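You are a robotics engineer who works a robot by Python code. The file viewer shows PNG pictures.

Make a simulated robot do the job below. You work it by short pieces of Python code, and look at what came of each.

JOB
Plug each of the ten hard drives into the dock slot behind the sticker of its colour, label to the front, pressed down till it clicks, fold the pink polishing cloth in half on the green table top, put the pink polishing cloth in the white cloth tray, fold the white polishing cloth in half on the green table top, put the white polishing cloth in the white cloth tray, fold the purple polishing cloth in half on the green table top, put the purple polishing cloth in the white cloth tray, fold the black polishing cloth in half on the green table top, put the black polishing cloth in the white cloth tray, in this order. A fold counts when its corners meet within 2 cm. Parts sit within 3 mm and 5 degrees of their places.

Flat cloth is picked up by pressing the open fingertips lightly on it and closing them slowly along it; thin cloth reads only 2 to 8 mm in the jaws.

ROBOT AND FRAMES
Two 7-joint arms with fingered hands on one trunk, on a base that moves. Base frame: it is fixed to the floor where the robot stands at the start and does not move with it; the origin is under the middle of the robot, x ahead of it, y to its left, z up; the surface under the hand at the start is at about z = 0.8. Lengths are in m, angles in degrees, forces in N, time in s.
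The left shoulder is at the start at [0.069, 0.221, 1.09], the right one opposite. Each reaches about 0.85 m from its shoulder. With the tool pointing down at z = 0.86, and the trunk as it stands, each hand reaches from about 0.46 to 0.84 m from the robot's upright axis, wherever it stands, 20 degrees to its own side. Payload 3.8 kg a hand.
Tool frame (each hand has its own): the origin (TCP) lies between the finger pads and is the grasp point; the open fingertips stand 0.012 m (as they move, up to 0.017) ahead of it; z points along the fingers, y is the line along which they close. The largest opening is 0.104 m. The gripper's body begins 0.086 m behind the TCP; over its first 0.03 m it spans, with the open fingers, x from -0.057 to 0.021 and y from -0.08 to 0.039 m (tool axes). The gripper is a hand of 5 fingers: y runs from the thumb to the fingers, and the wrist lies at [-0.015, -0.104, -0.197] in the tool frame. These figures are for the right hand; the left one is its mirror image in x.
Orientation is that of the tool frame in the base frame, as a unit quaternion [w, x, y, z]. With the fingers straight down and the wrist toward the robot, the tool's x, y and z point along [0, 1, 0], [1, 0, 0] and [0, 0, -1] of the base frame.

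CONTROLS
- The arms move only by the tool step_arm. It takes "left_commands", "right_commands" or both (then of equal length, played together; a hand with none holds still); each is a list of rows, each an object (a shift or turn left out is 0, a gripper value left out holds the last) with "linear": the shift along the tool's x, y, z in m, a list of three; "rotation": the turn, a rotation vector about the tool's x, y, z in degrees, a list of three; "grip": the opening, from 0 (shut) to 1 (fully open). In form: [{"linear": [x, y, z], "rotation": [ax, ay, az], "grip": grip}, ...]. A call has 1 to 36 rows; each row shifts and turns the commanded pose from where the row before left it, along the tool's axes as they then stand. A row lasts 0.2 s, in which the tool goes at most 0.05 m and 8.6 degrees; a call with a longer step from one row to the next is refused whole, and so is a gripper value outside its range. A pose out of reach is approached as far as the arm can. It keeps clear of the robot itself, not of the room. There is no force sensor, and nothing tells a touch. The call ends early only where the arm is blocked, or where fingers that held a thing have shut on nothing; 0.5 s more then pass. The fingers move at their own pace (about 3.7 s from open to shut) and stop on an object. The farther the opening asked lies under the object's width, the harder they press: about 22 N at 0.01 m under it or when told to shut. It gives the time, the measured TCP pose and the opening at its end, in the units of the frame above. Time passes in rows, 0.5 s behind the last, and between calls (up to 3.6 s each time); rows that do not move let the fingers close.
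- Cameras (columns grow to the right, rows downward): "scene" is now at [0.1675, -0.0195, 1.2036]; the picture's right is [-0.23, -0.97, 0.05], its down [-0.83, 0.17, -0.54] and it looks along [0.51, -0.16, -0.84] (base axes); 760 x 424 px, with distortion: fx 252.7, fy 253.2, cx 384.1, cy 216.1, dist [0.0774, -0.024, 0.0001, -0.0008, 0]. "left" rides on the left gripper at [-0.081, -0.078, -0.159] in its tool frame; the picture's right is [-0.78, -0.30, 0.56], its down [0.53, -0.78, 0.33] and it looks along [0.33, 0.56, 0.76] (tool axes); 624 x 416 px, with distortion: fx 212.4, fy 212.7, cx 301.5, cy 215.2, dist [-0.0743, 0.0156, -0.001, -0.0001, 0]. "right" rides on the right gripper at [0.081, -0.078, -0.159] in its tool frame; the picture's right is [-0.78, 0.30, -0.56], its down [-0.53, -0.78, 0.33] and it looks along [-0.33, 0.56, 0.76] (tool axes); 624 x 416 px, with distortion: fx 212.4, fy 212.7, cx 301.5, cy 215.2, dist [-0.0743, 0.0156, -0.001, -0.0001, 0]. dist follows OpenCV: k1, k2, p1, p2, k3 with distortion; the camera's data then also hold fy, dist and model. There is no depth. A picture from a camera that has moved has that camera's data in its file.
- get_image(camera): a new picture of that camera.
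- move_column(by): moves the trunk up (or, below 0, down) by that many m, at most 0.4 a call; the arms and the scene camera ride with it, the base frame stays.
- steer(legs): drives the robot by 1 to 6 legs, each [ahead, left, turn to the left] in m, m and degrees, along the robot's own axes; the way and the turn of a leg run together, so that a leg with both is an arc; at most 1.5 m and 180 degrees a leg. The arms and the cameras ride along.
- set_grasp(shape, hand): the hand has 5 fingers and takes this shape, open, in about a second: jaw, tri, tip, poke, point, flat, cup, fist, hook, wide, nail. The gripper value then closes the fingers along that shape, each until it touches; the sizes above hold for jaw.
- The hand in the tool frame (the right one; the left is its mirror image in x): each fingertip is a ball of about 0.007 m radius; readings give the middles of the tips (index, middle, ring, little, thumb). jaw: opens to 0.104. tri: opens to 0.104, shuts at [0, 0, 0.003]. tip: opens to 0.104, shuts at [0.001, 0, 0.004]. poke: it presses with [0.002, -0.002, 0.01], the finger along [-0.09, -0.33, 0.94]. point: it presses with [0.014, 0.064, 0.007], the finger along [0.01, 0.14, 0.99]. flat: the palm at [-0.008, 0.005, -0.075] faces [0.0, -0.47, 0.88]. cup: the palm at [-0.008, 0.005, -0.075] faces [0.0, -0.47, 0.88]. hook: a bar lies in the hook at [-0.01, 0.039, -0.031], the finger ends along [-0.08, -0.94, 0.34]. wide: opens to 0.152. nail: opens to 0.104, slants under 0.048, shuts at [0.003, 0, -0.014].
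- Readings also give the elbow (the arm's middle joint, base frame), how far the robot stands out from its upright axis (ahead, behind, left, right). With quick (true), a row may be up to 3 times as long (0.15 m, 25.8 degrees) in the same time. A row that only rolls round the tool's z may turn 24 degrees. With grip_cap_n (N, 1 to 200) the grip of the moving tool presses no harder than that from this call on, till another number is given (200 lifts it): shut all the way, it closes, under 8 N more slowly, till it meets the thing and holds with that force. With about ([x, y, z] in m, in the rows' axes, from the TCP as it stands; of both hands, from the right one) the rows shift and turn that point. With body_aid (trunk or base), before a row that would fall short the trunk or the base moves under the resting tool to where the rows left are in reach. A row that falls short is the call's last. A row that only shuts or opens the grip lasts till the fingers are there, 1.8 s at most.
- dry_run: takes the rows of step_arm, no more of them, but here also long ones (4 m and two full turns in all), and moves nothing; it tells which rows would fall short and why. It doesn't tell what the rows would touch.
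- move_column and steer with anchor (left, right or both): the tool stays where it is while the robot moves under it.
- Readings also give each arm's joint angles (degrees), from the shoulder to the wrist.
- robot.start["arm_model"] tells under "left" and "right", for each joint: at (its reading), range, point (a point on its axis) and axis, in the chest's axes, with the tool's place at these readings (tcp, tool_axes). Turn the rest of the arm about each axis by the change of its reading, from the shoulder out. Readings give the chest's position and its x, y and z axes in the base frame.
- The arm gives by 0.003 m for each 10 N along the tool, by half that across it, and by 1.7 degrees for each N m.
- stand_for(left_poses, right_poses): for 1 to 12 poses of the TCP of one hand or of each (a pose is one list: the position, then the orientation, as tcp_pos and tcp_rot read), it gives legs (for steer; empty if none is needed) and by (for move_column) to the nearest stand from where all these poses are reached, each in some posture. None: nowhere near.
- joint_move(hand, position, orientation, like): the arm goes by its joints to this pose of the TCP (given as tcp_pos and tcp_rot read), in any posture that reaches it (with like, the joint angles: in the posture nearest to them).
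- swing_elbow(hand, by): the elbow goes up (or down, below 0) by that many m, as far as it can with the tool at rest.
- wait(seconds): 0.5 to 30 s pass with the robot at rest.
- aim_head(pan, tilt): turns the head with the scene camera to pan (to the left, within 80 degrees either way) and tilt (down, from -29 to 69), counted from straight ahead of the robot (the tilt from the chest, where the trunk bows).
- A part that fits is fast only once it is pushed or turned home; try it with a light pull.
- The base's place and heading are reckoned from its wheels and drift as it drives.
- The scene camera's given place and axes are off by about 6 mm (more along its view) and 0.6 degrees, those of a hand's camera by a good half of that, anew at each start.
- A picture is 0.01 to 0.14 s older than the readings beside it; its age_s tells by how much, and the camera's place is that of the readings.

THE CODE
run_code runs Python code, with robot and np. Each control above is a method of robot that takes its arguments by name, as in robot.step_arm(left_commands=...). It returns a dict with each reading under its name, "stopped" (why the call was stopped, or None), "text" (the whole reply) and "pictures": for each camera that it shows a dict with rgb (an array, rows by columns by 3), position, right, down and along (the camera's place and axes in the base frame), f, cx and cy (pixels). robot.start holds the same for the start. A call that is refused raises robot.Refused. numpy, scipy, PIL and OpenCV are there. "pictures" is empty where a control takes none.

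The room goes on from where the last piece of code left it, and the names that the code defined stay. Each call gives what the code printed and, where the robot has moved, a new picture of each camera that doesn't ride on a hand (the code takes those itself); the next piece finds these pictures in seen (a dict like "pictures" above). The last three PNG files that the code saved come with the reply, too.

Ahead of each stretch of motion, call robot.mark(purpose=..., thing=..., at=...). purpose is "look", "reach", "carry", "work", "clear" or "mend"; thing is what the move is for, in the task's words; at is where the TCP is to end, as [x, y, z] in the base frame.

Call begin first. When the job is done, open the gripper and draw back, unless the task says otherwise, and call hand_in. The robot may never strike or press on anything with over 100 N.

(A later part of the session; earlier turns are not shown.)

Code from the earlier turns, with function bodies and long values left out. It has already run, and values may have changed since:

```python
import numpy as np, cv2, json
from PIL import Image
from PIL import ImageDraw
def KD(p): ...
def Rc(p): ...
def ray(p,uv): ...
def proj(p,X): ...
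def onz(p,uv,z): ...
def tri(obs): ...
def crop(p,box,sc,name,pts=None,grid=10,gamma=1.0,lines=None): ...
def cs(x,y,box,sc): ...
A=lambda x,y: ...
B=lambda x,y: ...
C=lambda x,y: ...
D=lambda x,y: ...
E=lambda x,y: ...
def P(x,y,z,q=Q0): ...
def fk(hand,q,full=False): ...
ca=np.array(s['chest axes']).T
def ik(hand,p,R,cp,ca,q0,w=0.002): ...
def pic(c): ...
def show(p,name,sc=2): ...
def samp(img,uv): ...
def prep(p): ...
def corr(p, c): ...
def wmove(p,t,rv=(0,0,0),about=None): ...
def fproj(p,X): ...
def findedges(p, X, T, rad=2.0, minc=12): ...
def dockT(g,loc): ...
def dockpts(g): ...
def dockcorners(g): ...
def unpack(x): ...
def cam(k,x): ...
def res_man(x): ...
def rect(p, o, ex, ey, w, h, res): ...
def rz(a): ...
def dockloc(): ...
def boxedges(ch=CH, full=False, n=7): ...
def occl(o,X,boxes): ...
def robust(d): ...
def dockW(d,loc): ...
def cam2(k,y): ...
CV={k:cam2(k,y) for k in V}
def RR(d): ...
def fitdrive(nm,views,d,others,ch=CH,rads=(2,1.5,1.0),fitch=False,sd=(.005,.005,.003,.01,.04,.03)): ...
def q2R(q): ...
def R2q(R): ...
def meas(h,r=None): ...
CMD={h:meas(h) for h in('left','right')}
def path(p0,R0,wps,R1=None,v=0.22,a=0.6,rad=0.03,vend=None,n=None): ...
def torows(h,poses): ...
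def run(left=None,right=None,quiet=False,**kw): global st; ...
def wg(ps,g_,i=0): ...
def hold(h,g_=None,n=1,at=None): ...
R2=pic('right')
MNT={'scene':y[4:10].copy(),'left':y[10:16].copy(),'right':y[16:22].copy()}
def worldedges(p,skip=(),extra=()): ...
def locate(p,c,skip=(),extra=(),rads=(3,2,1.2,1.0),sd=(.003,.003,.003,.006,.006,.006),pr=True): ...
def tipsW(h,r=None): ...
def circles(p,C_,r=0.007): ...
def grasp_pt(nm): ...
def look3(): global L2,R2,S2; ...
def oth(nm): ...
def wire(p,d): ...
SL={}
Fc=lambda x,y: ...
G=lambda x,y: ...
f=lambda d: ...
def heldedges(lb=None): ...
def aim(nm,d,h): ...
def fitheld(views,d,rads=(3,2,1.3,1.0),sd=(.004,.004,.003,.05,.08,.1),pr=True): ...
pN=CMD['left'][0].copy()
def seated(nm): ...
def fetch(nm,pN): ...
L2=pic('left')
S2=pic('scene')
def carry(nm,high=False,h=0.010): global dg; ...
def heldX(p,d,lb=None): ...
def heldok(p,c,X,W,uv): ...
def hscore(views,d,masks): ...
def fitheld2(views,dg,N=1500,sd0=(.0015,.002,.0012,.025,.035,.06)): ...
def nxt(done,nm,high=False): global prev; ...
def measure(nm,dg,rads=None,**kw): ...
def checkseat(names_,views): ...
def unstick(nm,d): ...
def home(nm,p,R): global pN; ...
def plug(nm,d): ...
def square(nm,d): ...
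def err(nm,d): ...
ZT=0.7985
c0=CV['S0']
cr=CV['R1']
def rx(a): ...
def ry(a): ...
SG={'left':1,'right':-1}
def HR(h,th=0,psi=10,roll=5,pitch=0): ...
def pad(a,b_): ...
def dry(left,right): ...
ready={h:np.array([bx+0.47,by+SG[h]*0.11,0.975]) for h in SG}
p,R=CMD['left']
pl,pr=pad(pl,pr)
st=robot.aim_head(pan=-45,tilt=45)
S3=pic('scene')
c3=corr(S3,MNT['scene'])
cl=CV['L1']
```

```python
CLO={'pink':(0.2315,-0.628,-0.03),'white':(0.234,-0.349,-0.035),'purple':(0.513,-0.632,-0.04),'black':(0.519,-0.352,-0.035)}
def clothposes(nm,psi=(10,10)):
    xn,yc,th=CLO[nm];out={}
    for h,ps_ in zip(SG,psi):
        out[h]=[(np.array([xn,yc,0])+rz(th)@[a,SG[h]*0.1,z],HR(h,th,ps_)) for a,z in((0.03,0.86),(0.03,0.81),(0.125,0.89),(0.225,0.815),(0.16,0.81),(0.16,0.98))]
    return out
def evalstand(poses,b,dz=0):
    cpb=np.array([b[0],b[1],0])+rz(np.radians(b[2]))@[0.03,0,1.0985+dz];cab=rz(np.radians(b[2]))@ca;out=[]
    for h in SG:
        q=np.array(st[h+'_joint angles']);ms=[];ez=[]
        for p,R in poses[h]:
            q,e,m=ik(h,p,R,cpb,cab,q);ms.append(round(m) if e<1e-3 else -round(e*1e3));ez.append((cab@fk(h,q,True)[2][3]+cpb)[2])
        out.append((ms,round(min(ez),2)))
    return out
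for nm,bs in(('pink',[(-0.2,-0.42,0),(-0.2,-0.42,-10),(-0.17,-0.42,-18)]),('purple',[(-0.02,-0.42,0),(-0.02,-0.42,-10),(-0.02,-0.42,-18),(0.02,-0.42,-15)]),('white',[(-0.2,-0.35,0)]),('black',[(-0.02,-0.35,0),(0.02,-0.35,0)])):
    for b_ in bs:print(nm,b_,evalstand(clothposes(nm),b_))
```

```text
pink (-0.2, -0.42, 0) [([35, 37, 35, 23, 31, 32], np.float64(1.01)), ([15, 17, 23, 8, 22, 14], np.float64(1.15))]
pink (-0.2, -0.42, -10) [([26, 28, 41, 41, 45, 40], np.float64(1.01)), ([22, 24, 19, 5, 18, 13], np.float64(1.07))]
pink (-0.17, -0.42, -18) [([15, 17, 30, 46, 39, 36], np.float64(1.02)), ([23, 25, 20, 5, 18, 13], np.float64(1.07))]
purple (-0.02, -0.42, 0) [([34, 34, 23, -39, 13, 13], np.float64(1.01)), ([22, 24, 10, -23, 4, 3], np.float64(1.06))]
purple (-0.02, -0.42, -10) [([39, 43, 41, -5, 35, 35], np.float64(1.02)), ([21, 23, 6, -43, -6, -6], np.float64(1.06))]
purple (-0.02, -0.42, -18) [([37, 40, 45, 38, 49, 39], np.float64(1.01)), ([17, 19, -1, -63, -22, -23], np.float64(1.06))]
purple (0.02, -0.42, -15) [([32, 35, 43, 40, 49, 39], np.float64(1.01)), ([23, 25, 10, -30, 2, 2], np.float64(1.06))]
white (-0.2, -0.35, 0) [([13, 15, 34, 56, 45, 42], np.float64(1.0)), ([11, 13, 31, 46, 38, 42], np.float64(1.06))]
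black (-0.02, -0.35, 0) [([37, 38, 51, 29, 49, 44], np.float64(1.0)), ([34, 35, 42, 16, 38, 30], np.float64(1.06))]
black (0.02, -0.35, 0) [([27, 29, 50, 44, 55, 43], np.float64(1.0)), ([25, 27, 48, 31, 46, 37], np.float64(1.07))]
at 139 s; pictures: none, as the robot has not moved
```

```python
def clothposes(nm,psi=(10,10),pitch=15):
    xn,yc,th=CLO[nm];out={}
    for h,ps_ in zip(SG,psi):
        out[h]=[(np.array([xn,yc,0])+rz(th)@[a,SG[h]*0.1,z],HR(h,th,ps_,pitch=pt)) for a,z,pt in((0.03,0.86,0),(0.03,0.81,0),(0.125,0.89,pitch/2),(0.225,0.815,pitch),(0.16,0.81,0),(0.16,0.98,0))]
    return out
for nm,bs in(('pink',[(-0.2,-0.42,0),(-0.2,-0.42,-8)]),('purple',[(0.0,-0.42,0),(0.0,-0.42,-8),(0.03,-0.42,-8),(0.03,-0.44,-5)])):
    for b_ in bs:
        for psi in((10,10),(20,0)):print(nm,b_,psi,evalstand(clothposes(nm,psi),b_))
trayp={h:[(np.array([xx,0.03+SG[h]*0.1,zz]),HR(h,0.05,10,pitch=pt)) for xx,zz,pt in((0.6,0.98,0),(0.745,0.97,15),(0.745,0.92,15),(0.645,0.83,0),(0.62,0.82,0))] for h in SG}
for b_ in((0,0.03,0),(-0.03,0.03,0),(0,-0.1,0),(0,-0.1,8),(0,-0.2,0),(0,-0.2,15),(0.02,-0.25,20)):print('tray',b_,evalstand(trayp,b_))
```

```text
pink (-0.2, -0.42, 0) (10, 10) [([35, 37, 37, 29, 31, 32], np.float64(0.99)), ([15, 17, 27, 15, 22, 14], np.float64(1.15))]
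pink (-0.2, -0.42, 0) (20, 0) [([35, 36, 39, 30, 33, 33], np.float64(0.99)), ([12, 14, 27, 14, 21, 29], np.float64(1.15))]
pink (-0.2, -0.42, -8) (10, 10) [([28, 30, 40, 41, 44, 41], np.float64(0.98)), ([21, 23, 25, 31, 19, 14], np.float64(1.07))]
pink (-0.2, -0.42, -8) (20, 0) [([27, 29, 41, 43, 46, 42], np.float64(0.98)), ([18, 20, 33, 31, 36, 28], np.float64(1.06))]
purple (0.0, -0.42, 0) (10, 10) [([36, 35, 29, 12, 19, 19], np.float64(1.02)), ([23, 26, 19, 11, 9, 6], np.float64(1.07))]
purple (0.0, -0.42, 0) (20, 0) [([38, 37, 31, 12, 20, 20], np.float64(1.0)), ([29, 31, 36, 39, 28, 21], np.float64(1.07))]
purple (0.0, -0.42, -8) (10, 10) [([40, 42, 42, 30, 34, 34], np.float64(1.01)), ([23, 25, 17, 0, 3, 3], np.float64(1.06))]
purple (0.0, -0.42, -8) (20, 0) [([44, 46, 44, 31, 35, 36], np.float64(1.01)), ([36, 38, 35, 31, 23, 18], np.float64(1.07))]
purple (0.03, -0.42, -8) (10, 10) [([38, 40, 44, 34, 38, 38], np.float64(0.99)), ([25, 27, 21, 14, 10, 7], np.float64(1.07))]
purple (0.03, -0.42, -8) (20, 0) [([38, 40, 47, 36, 39, 40], np.float64(0.99)), ([29, 31, 38, 41, 29, 22], np.float64(1.07))]
purple (0.03, -0.44, -5) (10, 10) [([38, 40, 44, 33, 37, 37], np.float64(1.0)), ([28, 30, 26, 25, 16, 12], np.float64(1.07))]
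purple (0.03, -0.44, -5) (20, 0) [([38, 40, 45, 34, 38, 38], np.float64(1.0)), ([25, 27, 42, 36, 35, 27], np.float64(1.07))]
tray (0, 0.03, 0) [([43, 52, 51, 52, 49], np.float64(1.01)), ([40, 32, 36, 41, 45], np.float64(1.08))]
tray (-0.03, 0.03, 0) [([44, 46, 45, 54, 53], np.float64(1.01)), ([35, 23, 27, 35, 40], np.float64(1.08))]
tray (0, -0.1, 0) [([42, 60, 63, 55, 48], np.float64(1.02)), ([46, 34, 34, 41, 43], np.float64(1.08))]
tray (0, -0.1, 8) [([46, 50, 49, 57, 57], np.float64(1.01)), ([46, 45, 42, 44, 40], np.float64(1.08))]
tray (0, -0.2, 0) [([40, 60, 65, 60, 55], np.float64(1.02)), ([28, 12, 12, 22, 25], np.float64(1.08))]
tray (0, -0.2, 15) [([48, 35, 36, 54, 59], np.float64(1.0)), ([43, 43, 40, 43, 40], np.float64(1.09))]
tray (0.02, -0.25, 20) [([48, 18, 21, 51, 56], np.float64(1.0)), ([40, 42, 37, 41, 39], np.float64(1.09))]
at 139 s; pictures: none, as the robot has not moved
```

```python
def goto(X,Y,H):
    global st
    x_,y_,h_=st['robot x, y, heading'];dh=np.radians(H-h_);v=rz(-np.radians(h_)-dh/2)@[X-x_,Y-y_,0]
    if abs(dh)>1e-4:v=v*(dh/2)/np.sin(dh/2)
    old={h:meas(h) for h in SG}
    st=robot.steer(legs=[[float(v[0]),float(v[1]),float(H-h_)]]);print('base',st['robot x, y, heading'],st['stopped'])
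    for h in SG:CMD[h]=meas(h)
robot.mark(purpose='reach',thing='pink polishing cloth',at=[0.25,-0.59,0.975])
goto(-0.2,-0.42,-8)
st=robot.aim_head(pan=-10,tilt=38)
for h in SG:CMD[h]=meas(h)
print(CMD)
look3();show(S2,'a.png');show(L2,'b.png');show(R2,'c.png')
```

```text
base [-0.1987, -0.4233, -8.0] None
{'left': (array([ 0.2807, -0.3821,  0.9748]), array([[ 0.31479185,  0.94879471, -0.02635685],
       [ 0.94515128, -0.31589089, -0.08307834],
       [-0.08715018,  0.00124117, -0.99619441]])), 'right': (array([ 0.2496, -0.5993,  0.975 ]), array([[-2.83297149e-02,  9.99598622e-01,  1.52143471e-04],
       [ 9.95626876e-01,  2.82035960e-02,  8.90599836e-02],
       [ 8.90199458e-02,  2.67452207e-03, -9.96026253e-01]]))}
at 142 s; pictures: scene, a.png, b.png, c.png
```

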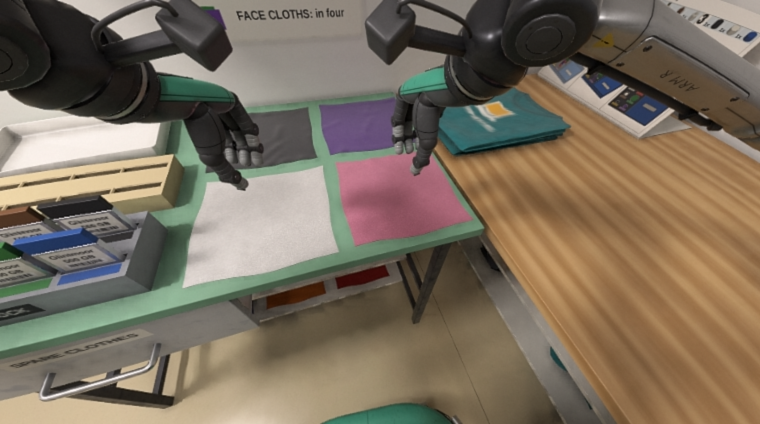

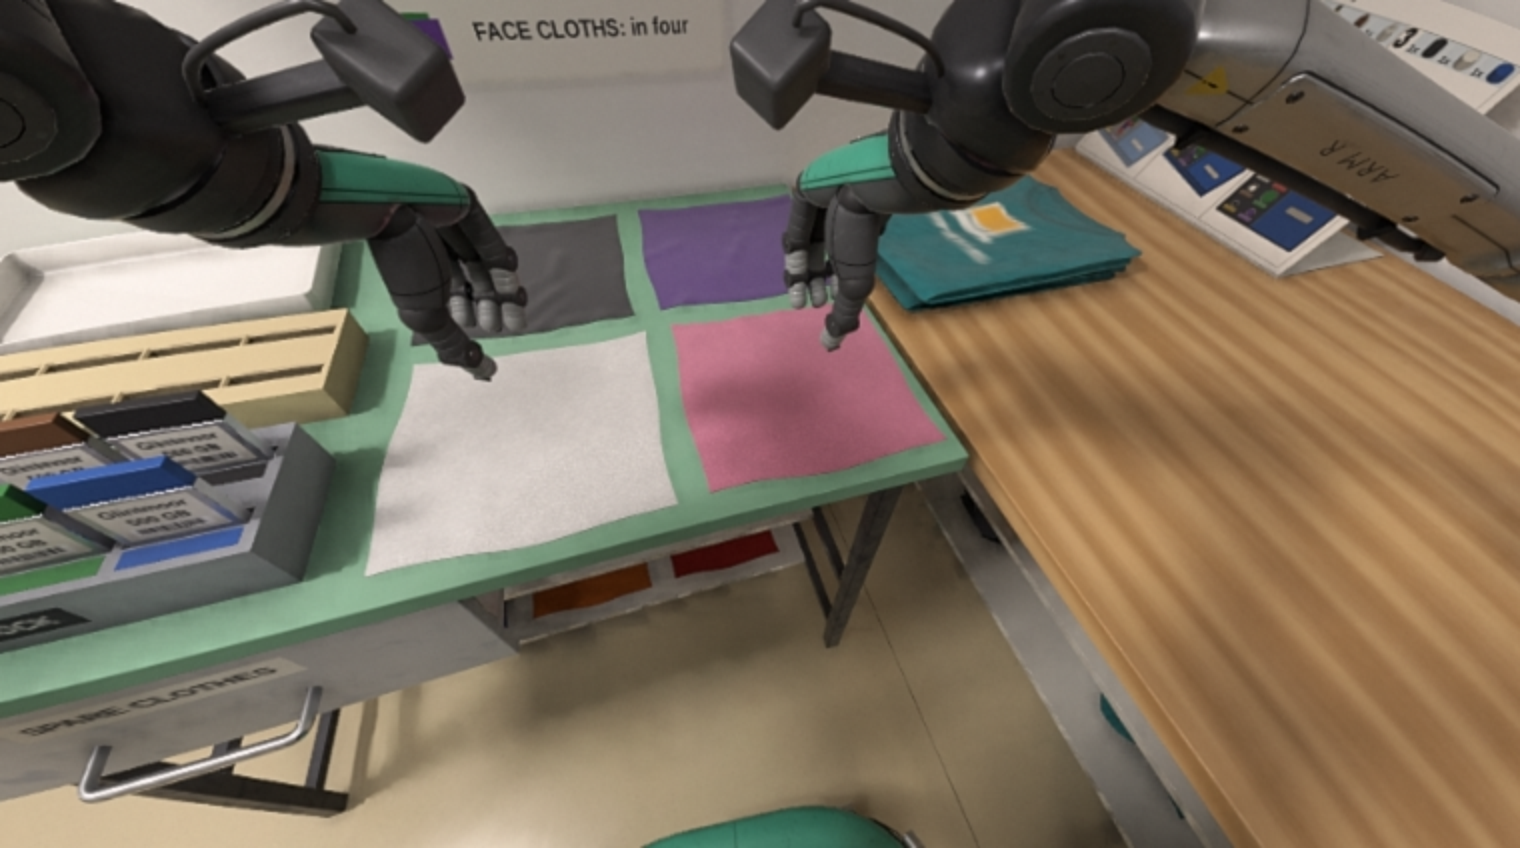

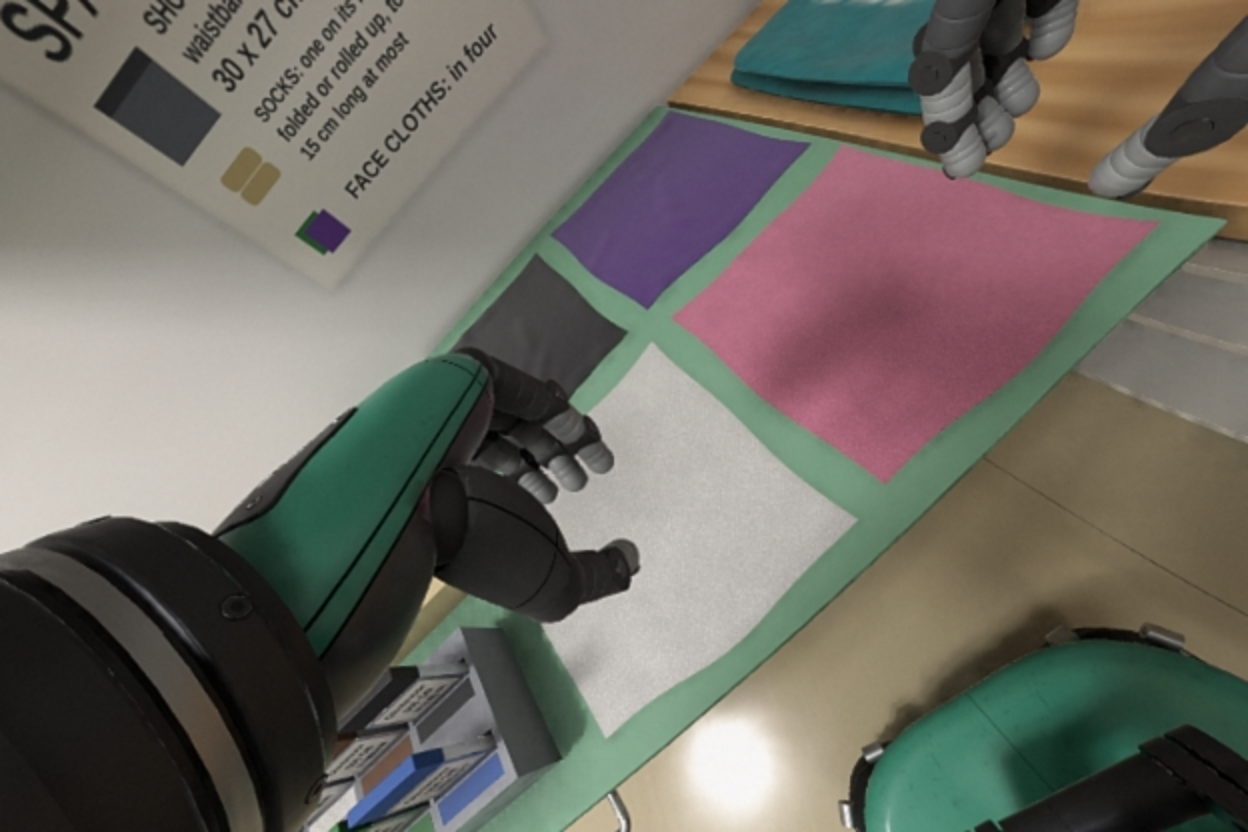

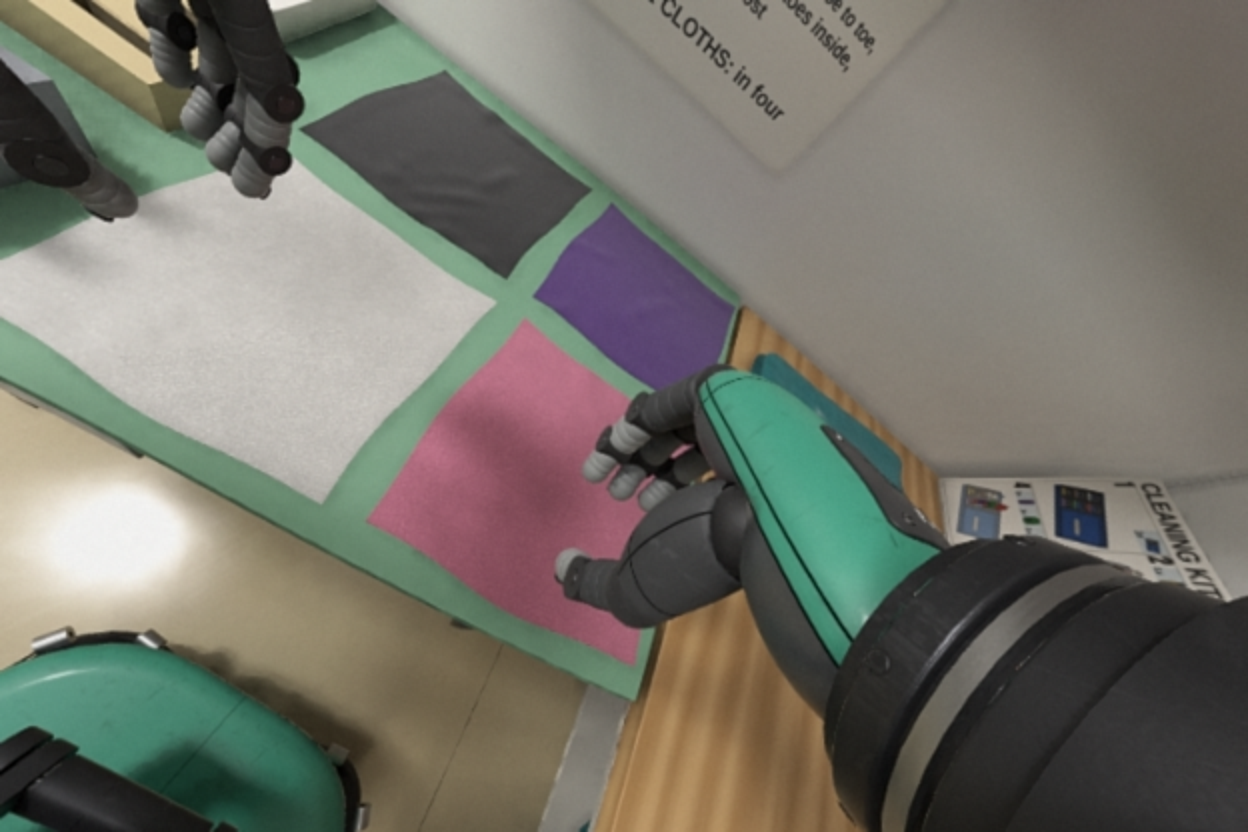

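```python
def cams():
    return corr(S2,MNT['scene']),corr(L2,MNT['left']),corr(R2,MNT['right'])
def top(views,xr,yr,name,z=None,res=0.0007,gamma=1.0,pts=()):
    z=ZT+0.001 if z is None else z;ims=[]
    for p in views:
        a=rect(p,[xr[1],yr[1],z],[0,-1,0],[-1,0,0],yr[1]-yr[0],xr[1]-xr[0],res)
        if gamma!=1:a=(255*(a/255.)**gamma).astype(np.uint8)
        im=Image.fromarray(a);dr=ImageDraw.Draw(im)
        for xx in np.arange(np.ceil(xr[0]*50)/50,xr[1],0.02):
            Y=(xr[1]-xx)/res;dr.line([0,Y,8,Y],fill='yellow');dr.text((10,Y-5),'%.2f'%xx,fill='yellow')
        for i,yy in enumerate(np.arange(np.ceil(yr[0]*50)/50,yr[1],0.02)):
            X_=(yr[1]-yy)/res;dr.line([X_,0,X_,8],fill='yellow')
            if i%2==0:dr.text((X_-12,10),'%.2f'%yy,fill='yellow')
        for q in pts:
            X_,Y=(yr[1]-q[1])/res,(xr[1]-q[0])/res;dr.line([X_-5,Y,X_+5,Y],fill='cyan');dr.line([X_,Y-5,X_,Y+5],fill='cyan')
        ims.append(np.array(im))
    Image.fromarray(np.hstack(ims)).save(name)
cS,cL,cR=cams()
print('S',onz(cS,np.array([E(711,491),E(946,438),E(672,325)]),ZT+.001).round(4).tolist())
print('L',onz(cL,np.array([E(886,484),E(1159,223),E(672,318),E(842,149)]),ZT+.001).round(4).tolist())
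print('R',onz(cR,np.array([E(367,520),E(634,666),E(526,319)]),ZT+.001).round(4).tolist())
for o in([(cS,E(711,491)),(cL,E(886,484)),(cR,E(367,520))],[(cS,E(946,438)),(cL,E(1159,223)),(cR,E(634,666))],[(cS,E(672,325)),(cL,E(672,318)),(cR,E(526,319))]):print(tri(o))
top([cS,cL,cR],(0.18,0.54),(-0.8,-0.45),'a.png')
```

```text
S [[0.2337, -0.5061, 0.7995], [0.2262, -0.754, 0.7995], [0.4835, -0.5182, 0.7995]]
L [[0.2314, -0.5061, 0.7995], [0.2233, -0.7554, 0.7995], [0.4824, -0.5182, 0.7995], [0.4717, -0.7609, 0.7995]]
R [[0.2329, -0.5059, 0.7995], [0.2238, -0.7538, 0.7995], [0.4824, -0.5187, 0.7995]]
(array([ 0.23181794, -0.50585773,  0.80211292]), [array([0. , 0.1]), array([-0.3, -0.6]), array([-0.5,  0.3])])
(array([ 0.22281455, -0.75026002,  0.80482063]), [array([0., 0.]), array([-0.1, -0.1]), array([-0.1,  0. ])])
(array([ 0.48232769, -0.51832784,  0.7998882 ]), [array([0.1, 0.2]), array([-0. , -0.1]), array([-0.1, -0.2])])
at 142 s; pictures: a.png
```

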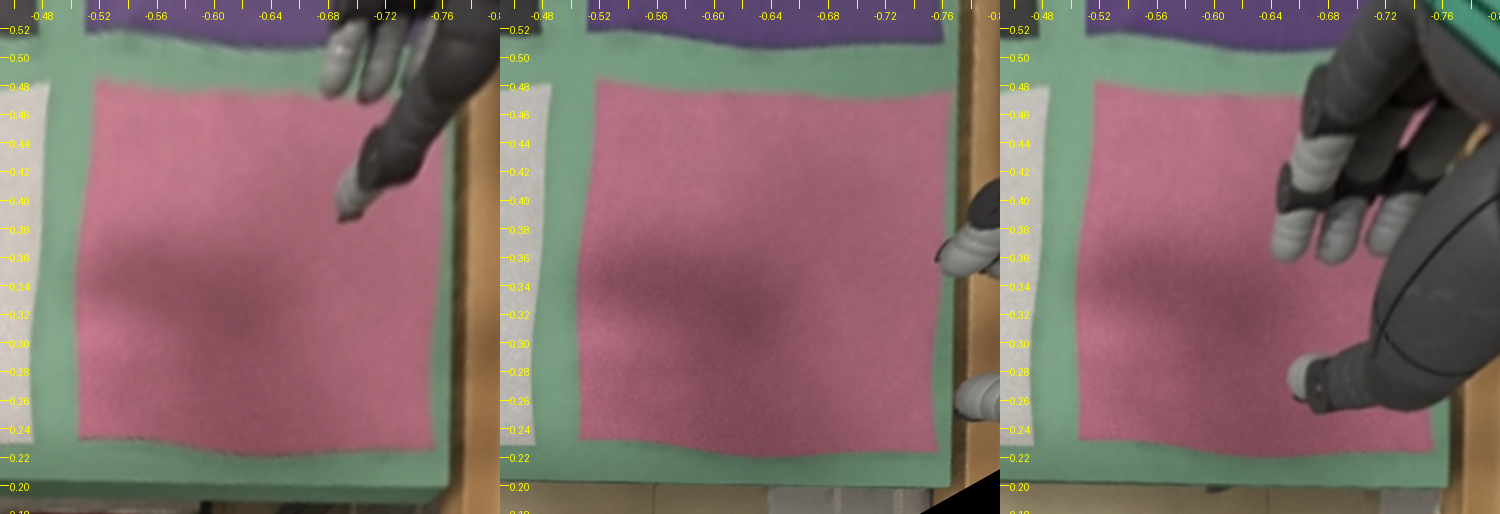

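```python
W0=0.0324
def pinchpose(h,thumb,R,z):
    p=np.r_[thumb[:2],0]+R@[0,W0/2+0.0085,0];p[2]=z;return p
cor={'NL':np.array([0.232,-0.506]),'NR':np.array([0.2235,-0.754]),'FL':np.array([0.4825,-0.518]),'FR':np.array([0.473,-0.765])}
th=-0.04;ux=rz(th)[:2,0];uy=rz(th)[:2,1]
RH={'left':HR('left',th,15),'right':HR('right',th,5)}
TH={'left':cor['NL']+0.007*ux-0.016*uy+[0,-0.002],'right':cor['NR']+0.007*ux+0.018*uy}
PP={h:pinchpose(h,TH[h],RH[h],0.819) for h in SG}
ps={h:path(*CMD[h],[PP[h]+[0,0,0.06],PP[h]],RH[h],rad=0.05,v=0.2,a=0.35,n=9) for h in SG}
robot.mark(purpose='reach',thing='pink polishing cloth',at=PP['left'].tolist())
if dry(ps['left'],ps['right']):
    run(**ps);look3();cS,cL,cR=cams()
    tw=np.vstack([tipsW('left'),tipsW('right')]);print(tw.round(4))
    crop(cS,(320,130,520,270),6,'a.png',lines=circles(cS,tw));show(L2,'b.png');crop(cR,(230,180,380,330),6,'c.png',lines=circles(cR,tw))
```

```text
every row is in reach
left t 145.3 at [ 0.2622 -0.5316  0.8185] meas-cmd mm [ 0.3  0.  -0.5] deg [ 0.  -0.3 -0. ] open 0.0324 q [72.7, 26.6, -75.6, 115.8, 32.0, -85.9, 73.7]
right t 145.3 at [ 0.2556 -0.7361  0.8191] meas-cmd mm [-0.3 -1.   0.1] deg [0.2 0.  0.1] open 0.0326 q [68.5, 78.7, -67.9, 123.6, -121.4, 52.0, -137.0]
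[[ 0.2823 -0.5439  0.8145]
 [ 0.2877 -0.5286  0.8134]
 [ 0.2937 -0.5115  0.8167]
 [ 0.3009 -0.497   0.8274]
 [ 0.2398 -0.5243  0.8157]
 [ 0.2786 -0.729   0.8158]
 [ 0.2795 -0.7457  0.8156]
 [ 0.2809 -0.762   0.8162]
 [ 0.2844 -0.7793  0.8268]
 [ 0.2316 -0.7367  0.816 ]]
at 145 s; pictures: scene, a.png, b.png, c.png
```

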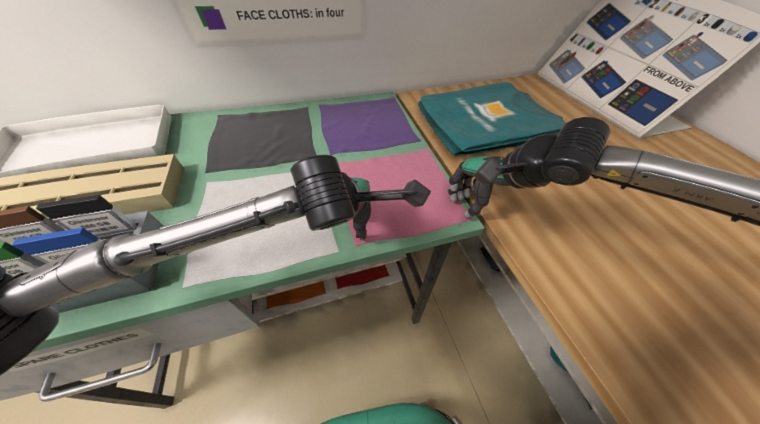

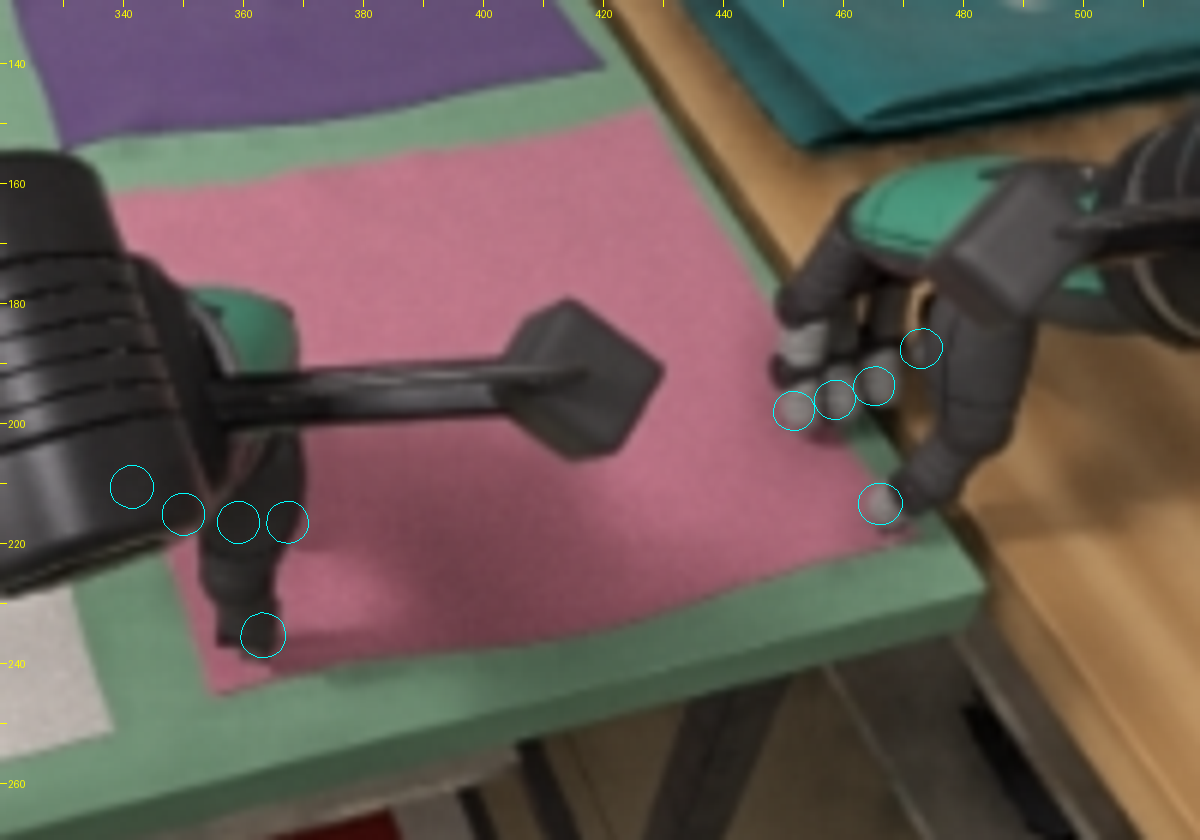

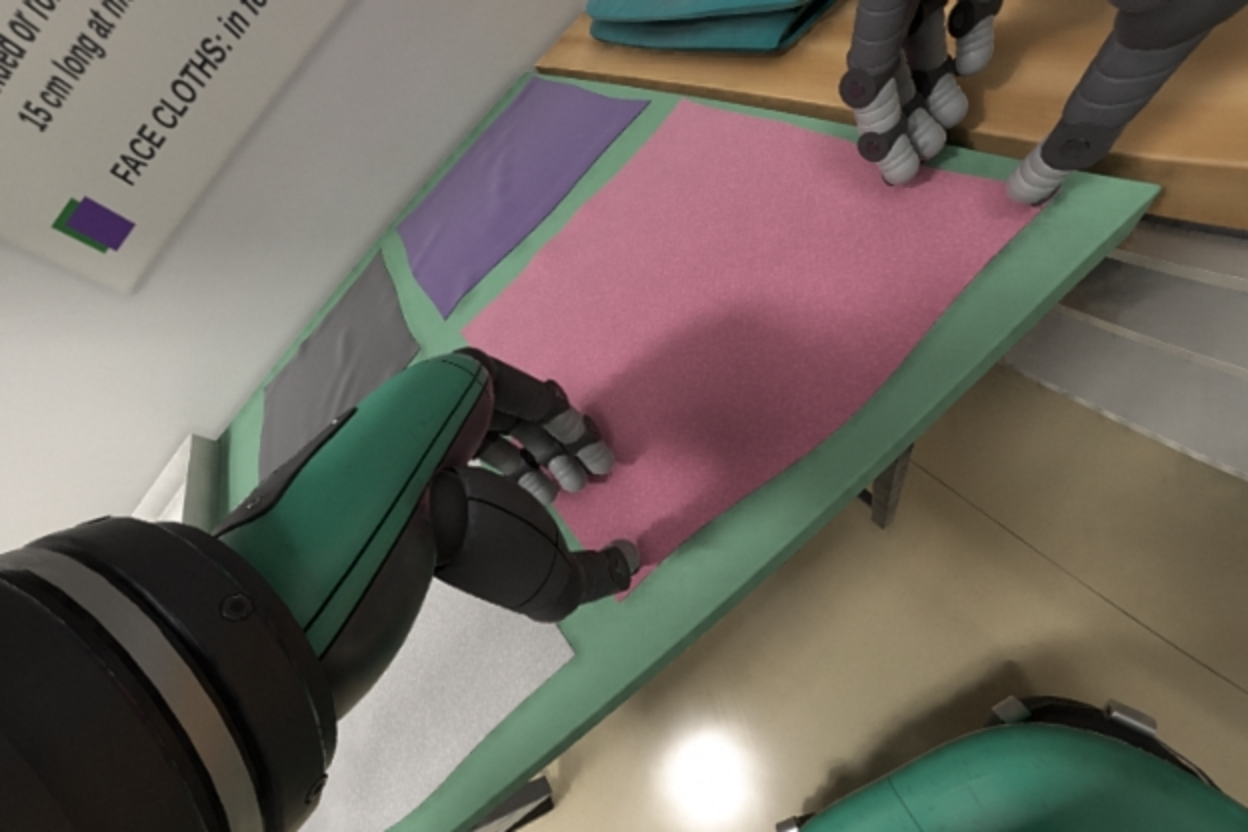

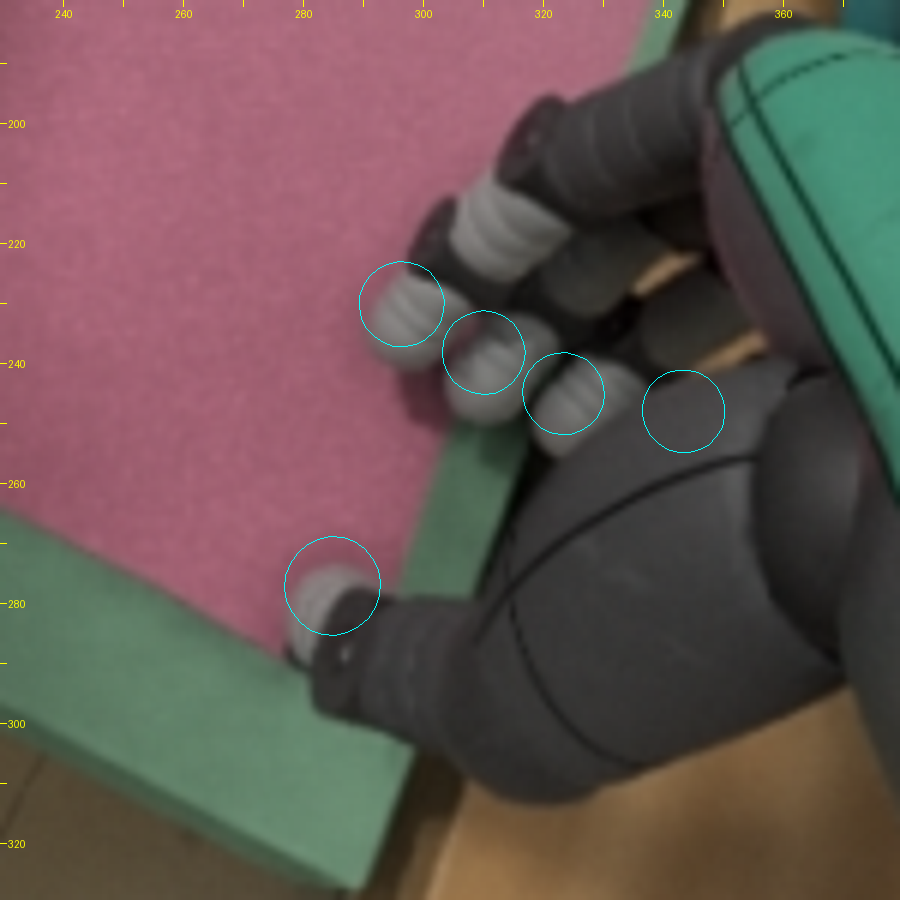

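```python
PP['right']=PP['right']+[0.002,0.003,0]
for h in SG:PP[h][2]=0.8095
run(**{h:path(*CMD[h],[PP[h]],RH[h],n=3) for h in SG})
print(st['left_elbow'],st['right_elbow'],st['left_fingertips'],st['right_fingertips'])
```

```text
left t 146.4 at [ 0.2623 -0.5317  0.8118] meas-cmd mm [ 0.4 -0.1  2.3] deg [ 0.  -0.3 -0. ] open 0.033 q [72.0, 26.6, -76.1, 115.4, 31.2, -85.2, 73.8]
right t 146.4 at [ 0.2572 -0.7331  0.8109] meas-cmd mm [-0.7 -1.   1.4] deg [ 0.1 -0.  -0. ] open 0.0327 q [67.6, 77.7, -68.4, 123.0, -123.2, 51.5, -136.1]
[0.1512, -0.1449, 0.9591] [-0.1241, -0.9409, 1.0479] [[-0.0054, 0.0228, 0.0046], [0.0109, 0.0234, 0.0043], [0.0286, 0.0241, -0.0005], [0.0437, 0.0267, -0.0125], [0.0005, -0.0236, 0.0027]] [[0.0057, 0.0233, 0.0038], [-0.011, 0.0234, 0.0025], [-0.0272, 0.024, 0.0004], [-0.0437, 0.0267, -0.0117], [0.0003, -0.024, 0.0032]]
at 146 s; pictures: scene
```

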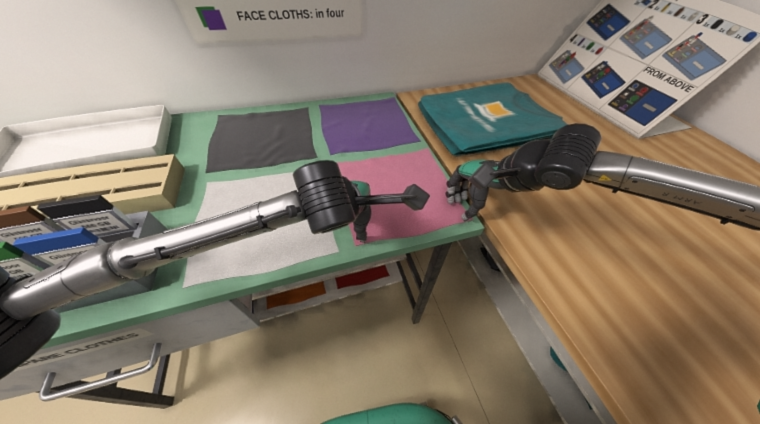

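```python
def closerows(h,R,g0=0.31,n=7,adv=None,dz=0.0):
    p,R0_=CMD[h];yv=R[:,1].copy();yv[2]=0;yv/=np.linalg.norm(yv);adv=g0*0.104/2 if adv is None else adv
    return [(p+yv*adv*(i+1)/n+[0,0,dz*min(1,(i+1)/2)],R,g0*(1-(i+1)/n)) for i in range(n)]
RH={'left':HR('left',th,15,pitch=2.5),'right':HR('right',th,5,pitch=1.5)}
robot.mark(purpose='reach',thing='pink polishing cloth',at=PP['left'].tolist())
ps={h:[(CMD[h][0]+[0,0,0.0006 if h=='left' else 0],RH[h])]+closerows(h,RH[h],dz=0.0006 if h=='left' else 0) for h in SG}
for h in SG:ps[h]+=hold(h,0.0,2,at=ps[h][-1][:2])
run(**ps);print(st['left_fingertips'],st['right_fingertips'])
look3();cS,cL,cR=cams()
crop(cS,(320,130,520,270),6,'a.png');show(L2,'b.png');show(R2,'c.png')
```

```text
left t 148.9 at [ 0.2781 -0.5368  0.8124] meas-cmd mm [ 0.8 -0.4  2.3] deg [-0.2 -0.2 -0. ] open 0.0 q [72.2, 26.0, -76.4, 113.4, 28.7, -83.5, 73.1]
right t 148.9 at [ 0.2732 -0.7318  0.8106] meas-cmd mm [-0.8 -0.4  1.1] deg [ 0.2  0.  -0. ] open 0.0059 q [67.7, 75.4, -68.1, 120.7, -124.6, 50.8, -136.1]
[[-0.0064, 0.0043, 0.005], [0.0118, 0.0041, 0.0035], [0.028, 0.0002, 0.0006], [0.0418, 0.0023, -0.0117], [0.0003, -0.0083, 0.0026]] [[0.0075, 0.0119, 0.0032], [-0.0105, 0.0088, 0.0034], [-0.0274, 0.0056, -0.0003], [-0.0418, 0.0086, -0.013], [0.0012, 0.0014, -0.0015]]
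at 149 s; pictures: scene, a.png, b.png, c.png
```

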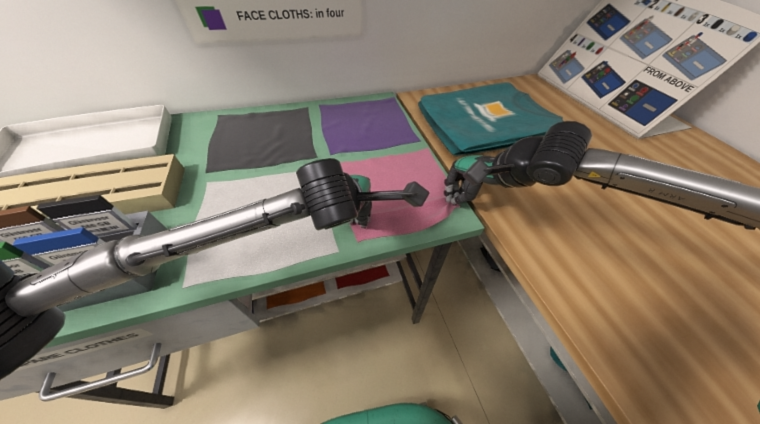

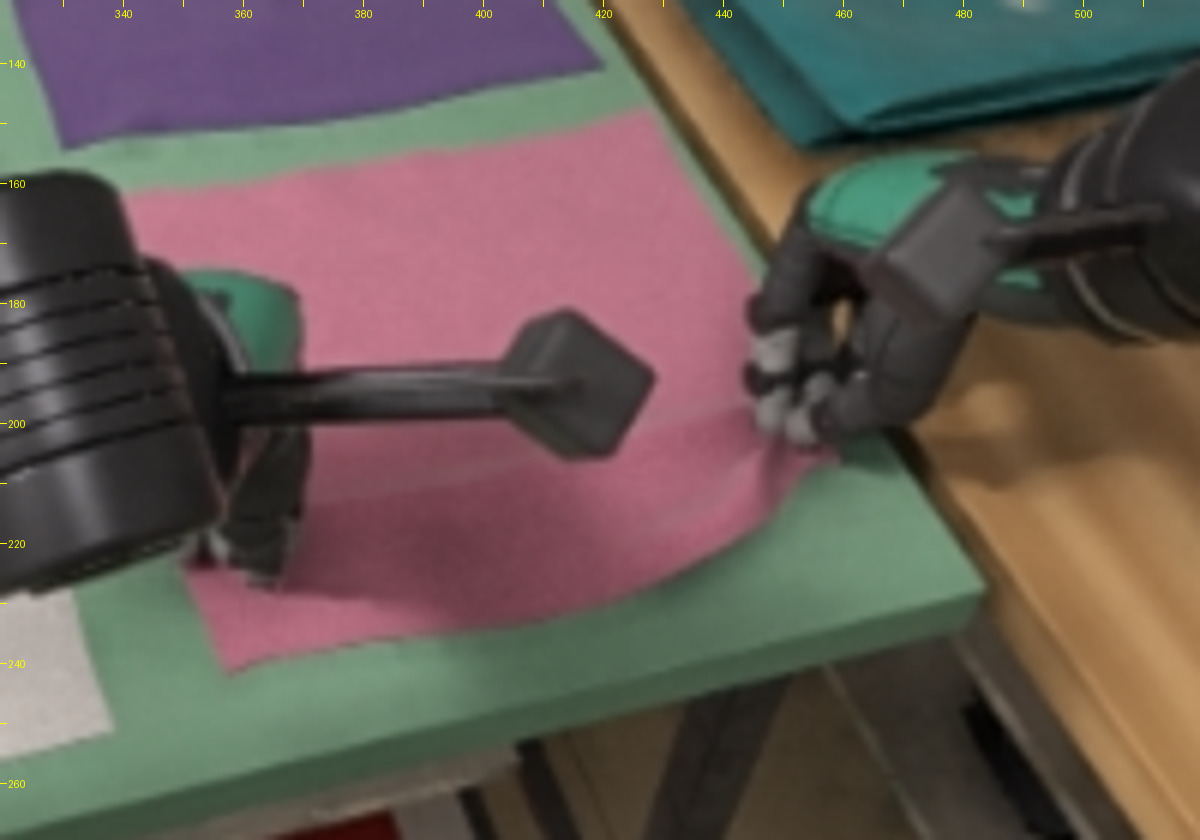

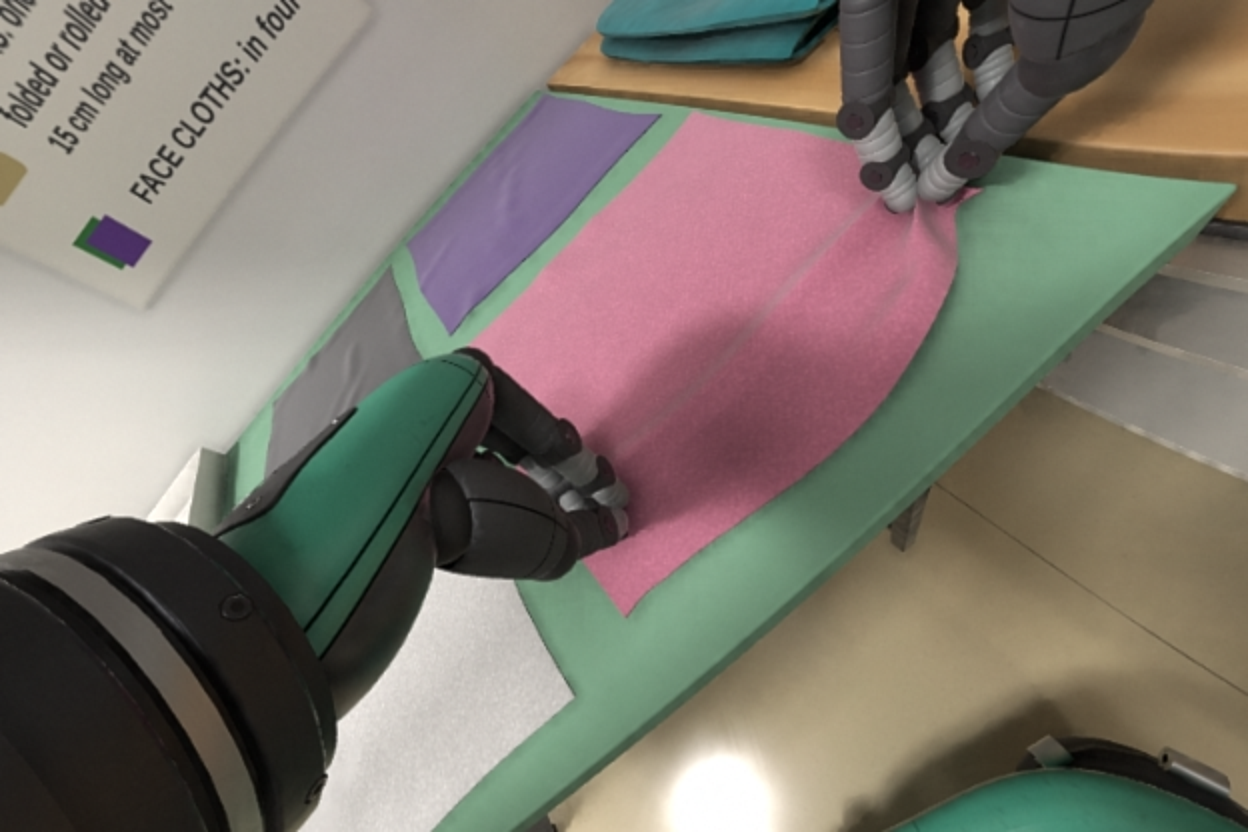

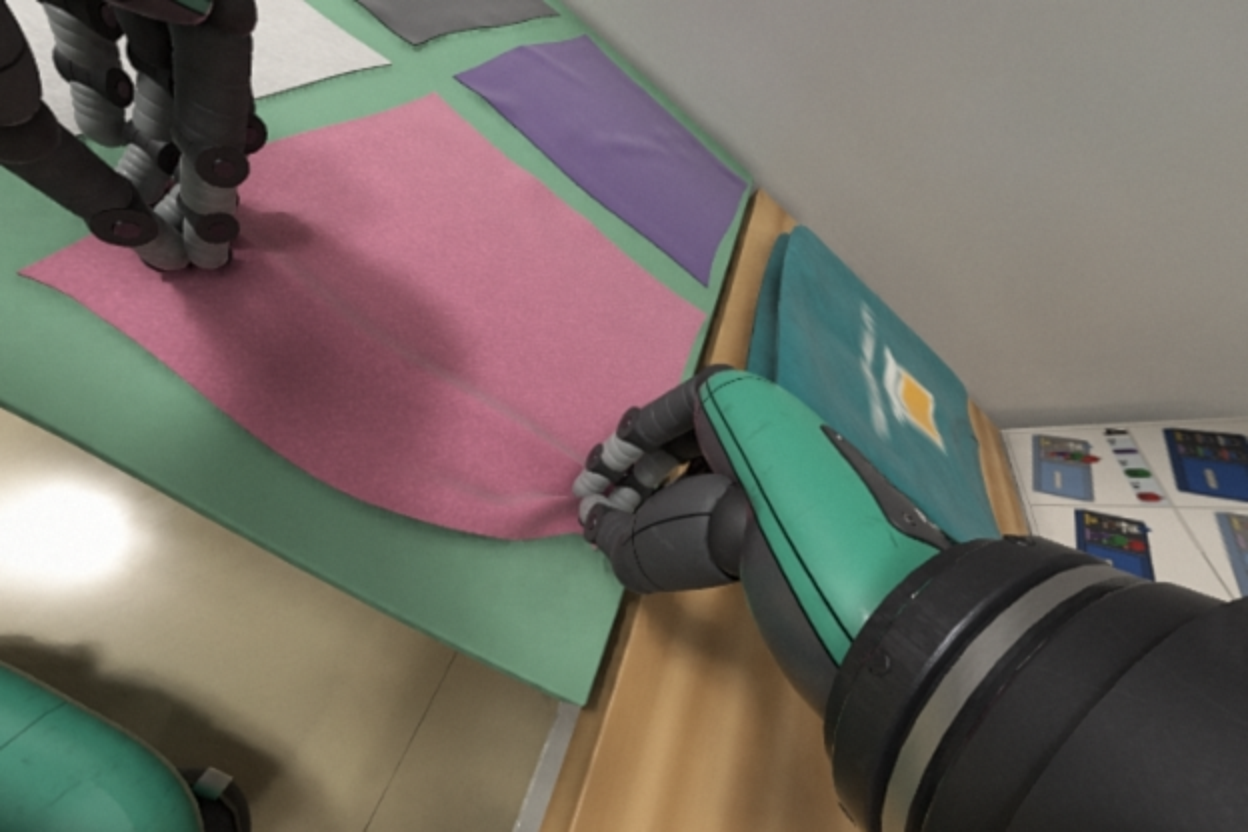

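```python
tw=np.vstack([tipsW('left'),tipsW('right')]);print(tw.round(4))
crop(cL,(410,50,520,150),10,'a.png',gamma=0.8);crop(cR,(0,70,160,180),8,'b.png',gamma=0.7)
top([cS,cL,cR],(0.18,0.54),(-0.8,-0.45),'c.png',pts=tw)
```

```text
[[ 0.2804 -0.5446  0.8081]
 [ 0.2856 -0.5271  0.8082]
 [ 0.2867 -0.5103  0.8096]
 [ 0.2926 -0.4967  0.8209]
 [ 0.2703 -0.5343  0.8094]
 [ 0.2848 -0.7235  0.8084]
 [ 0.2826 -0.7415  0.8065]
 [ 0.2801 -0.7588  0.8086]
 [ 0.2836 -0.7741  0.8201]
 [ 0.2745 -0.7307  0.8122]]
at 149 s; pictures: a.png, b.png, c.png
```

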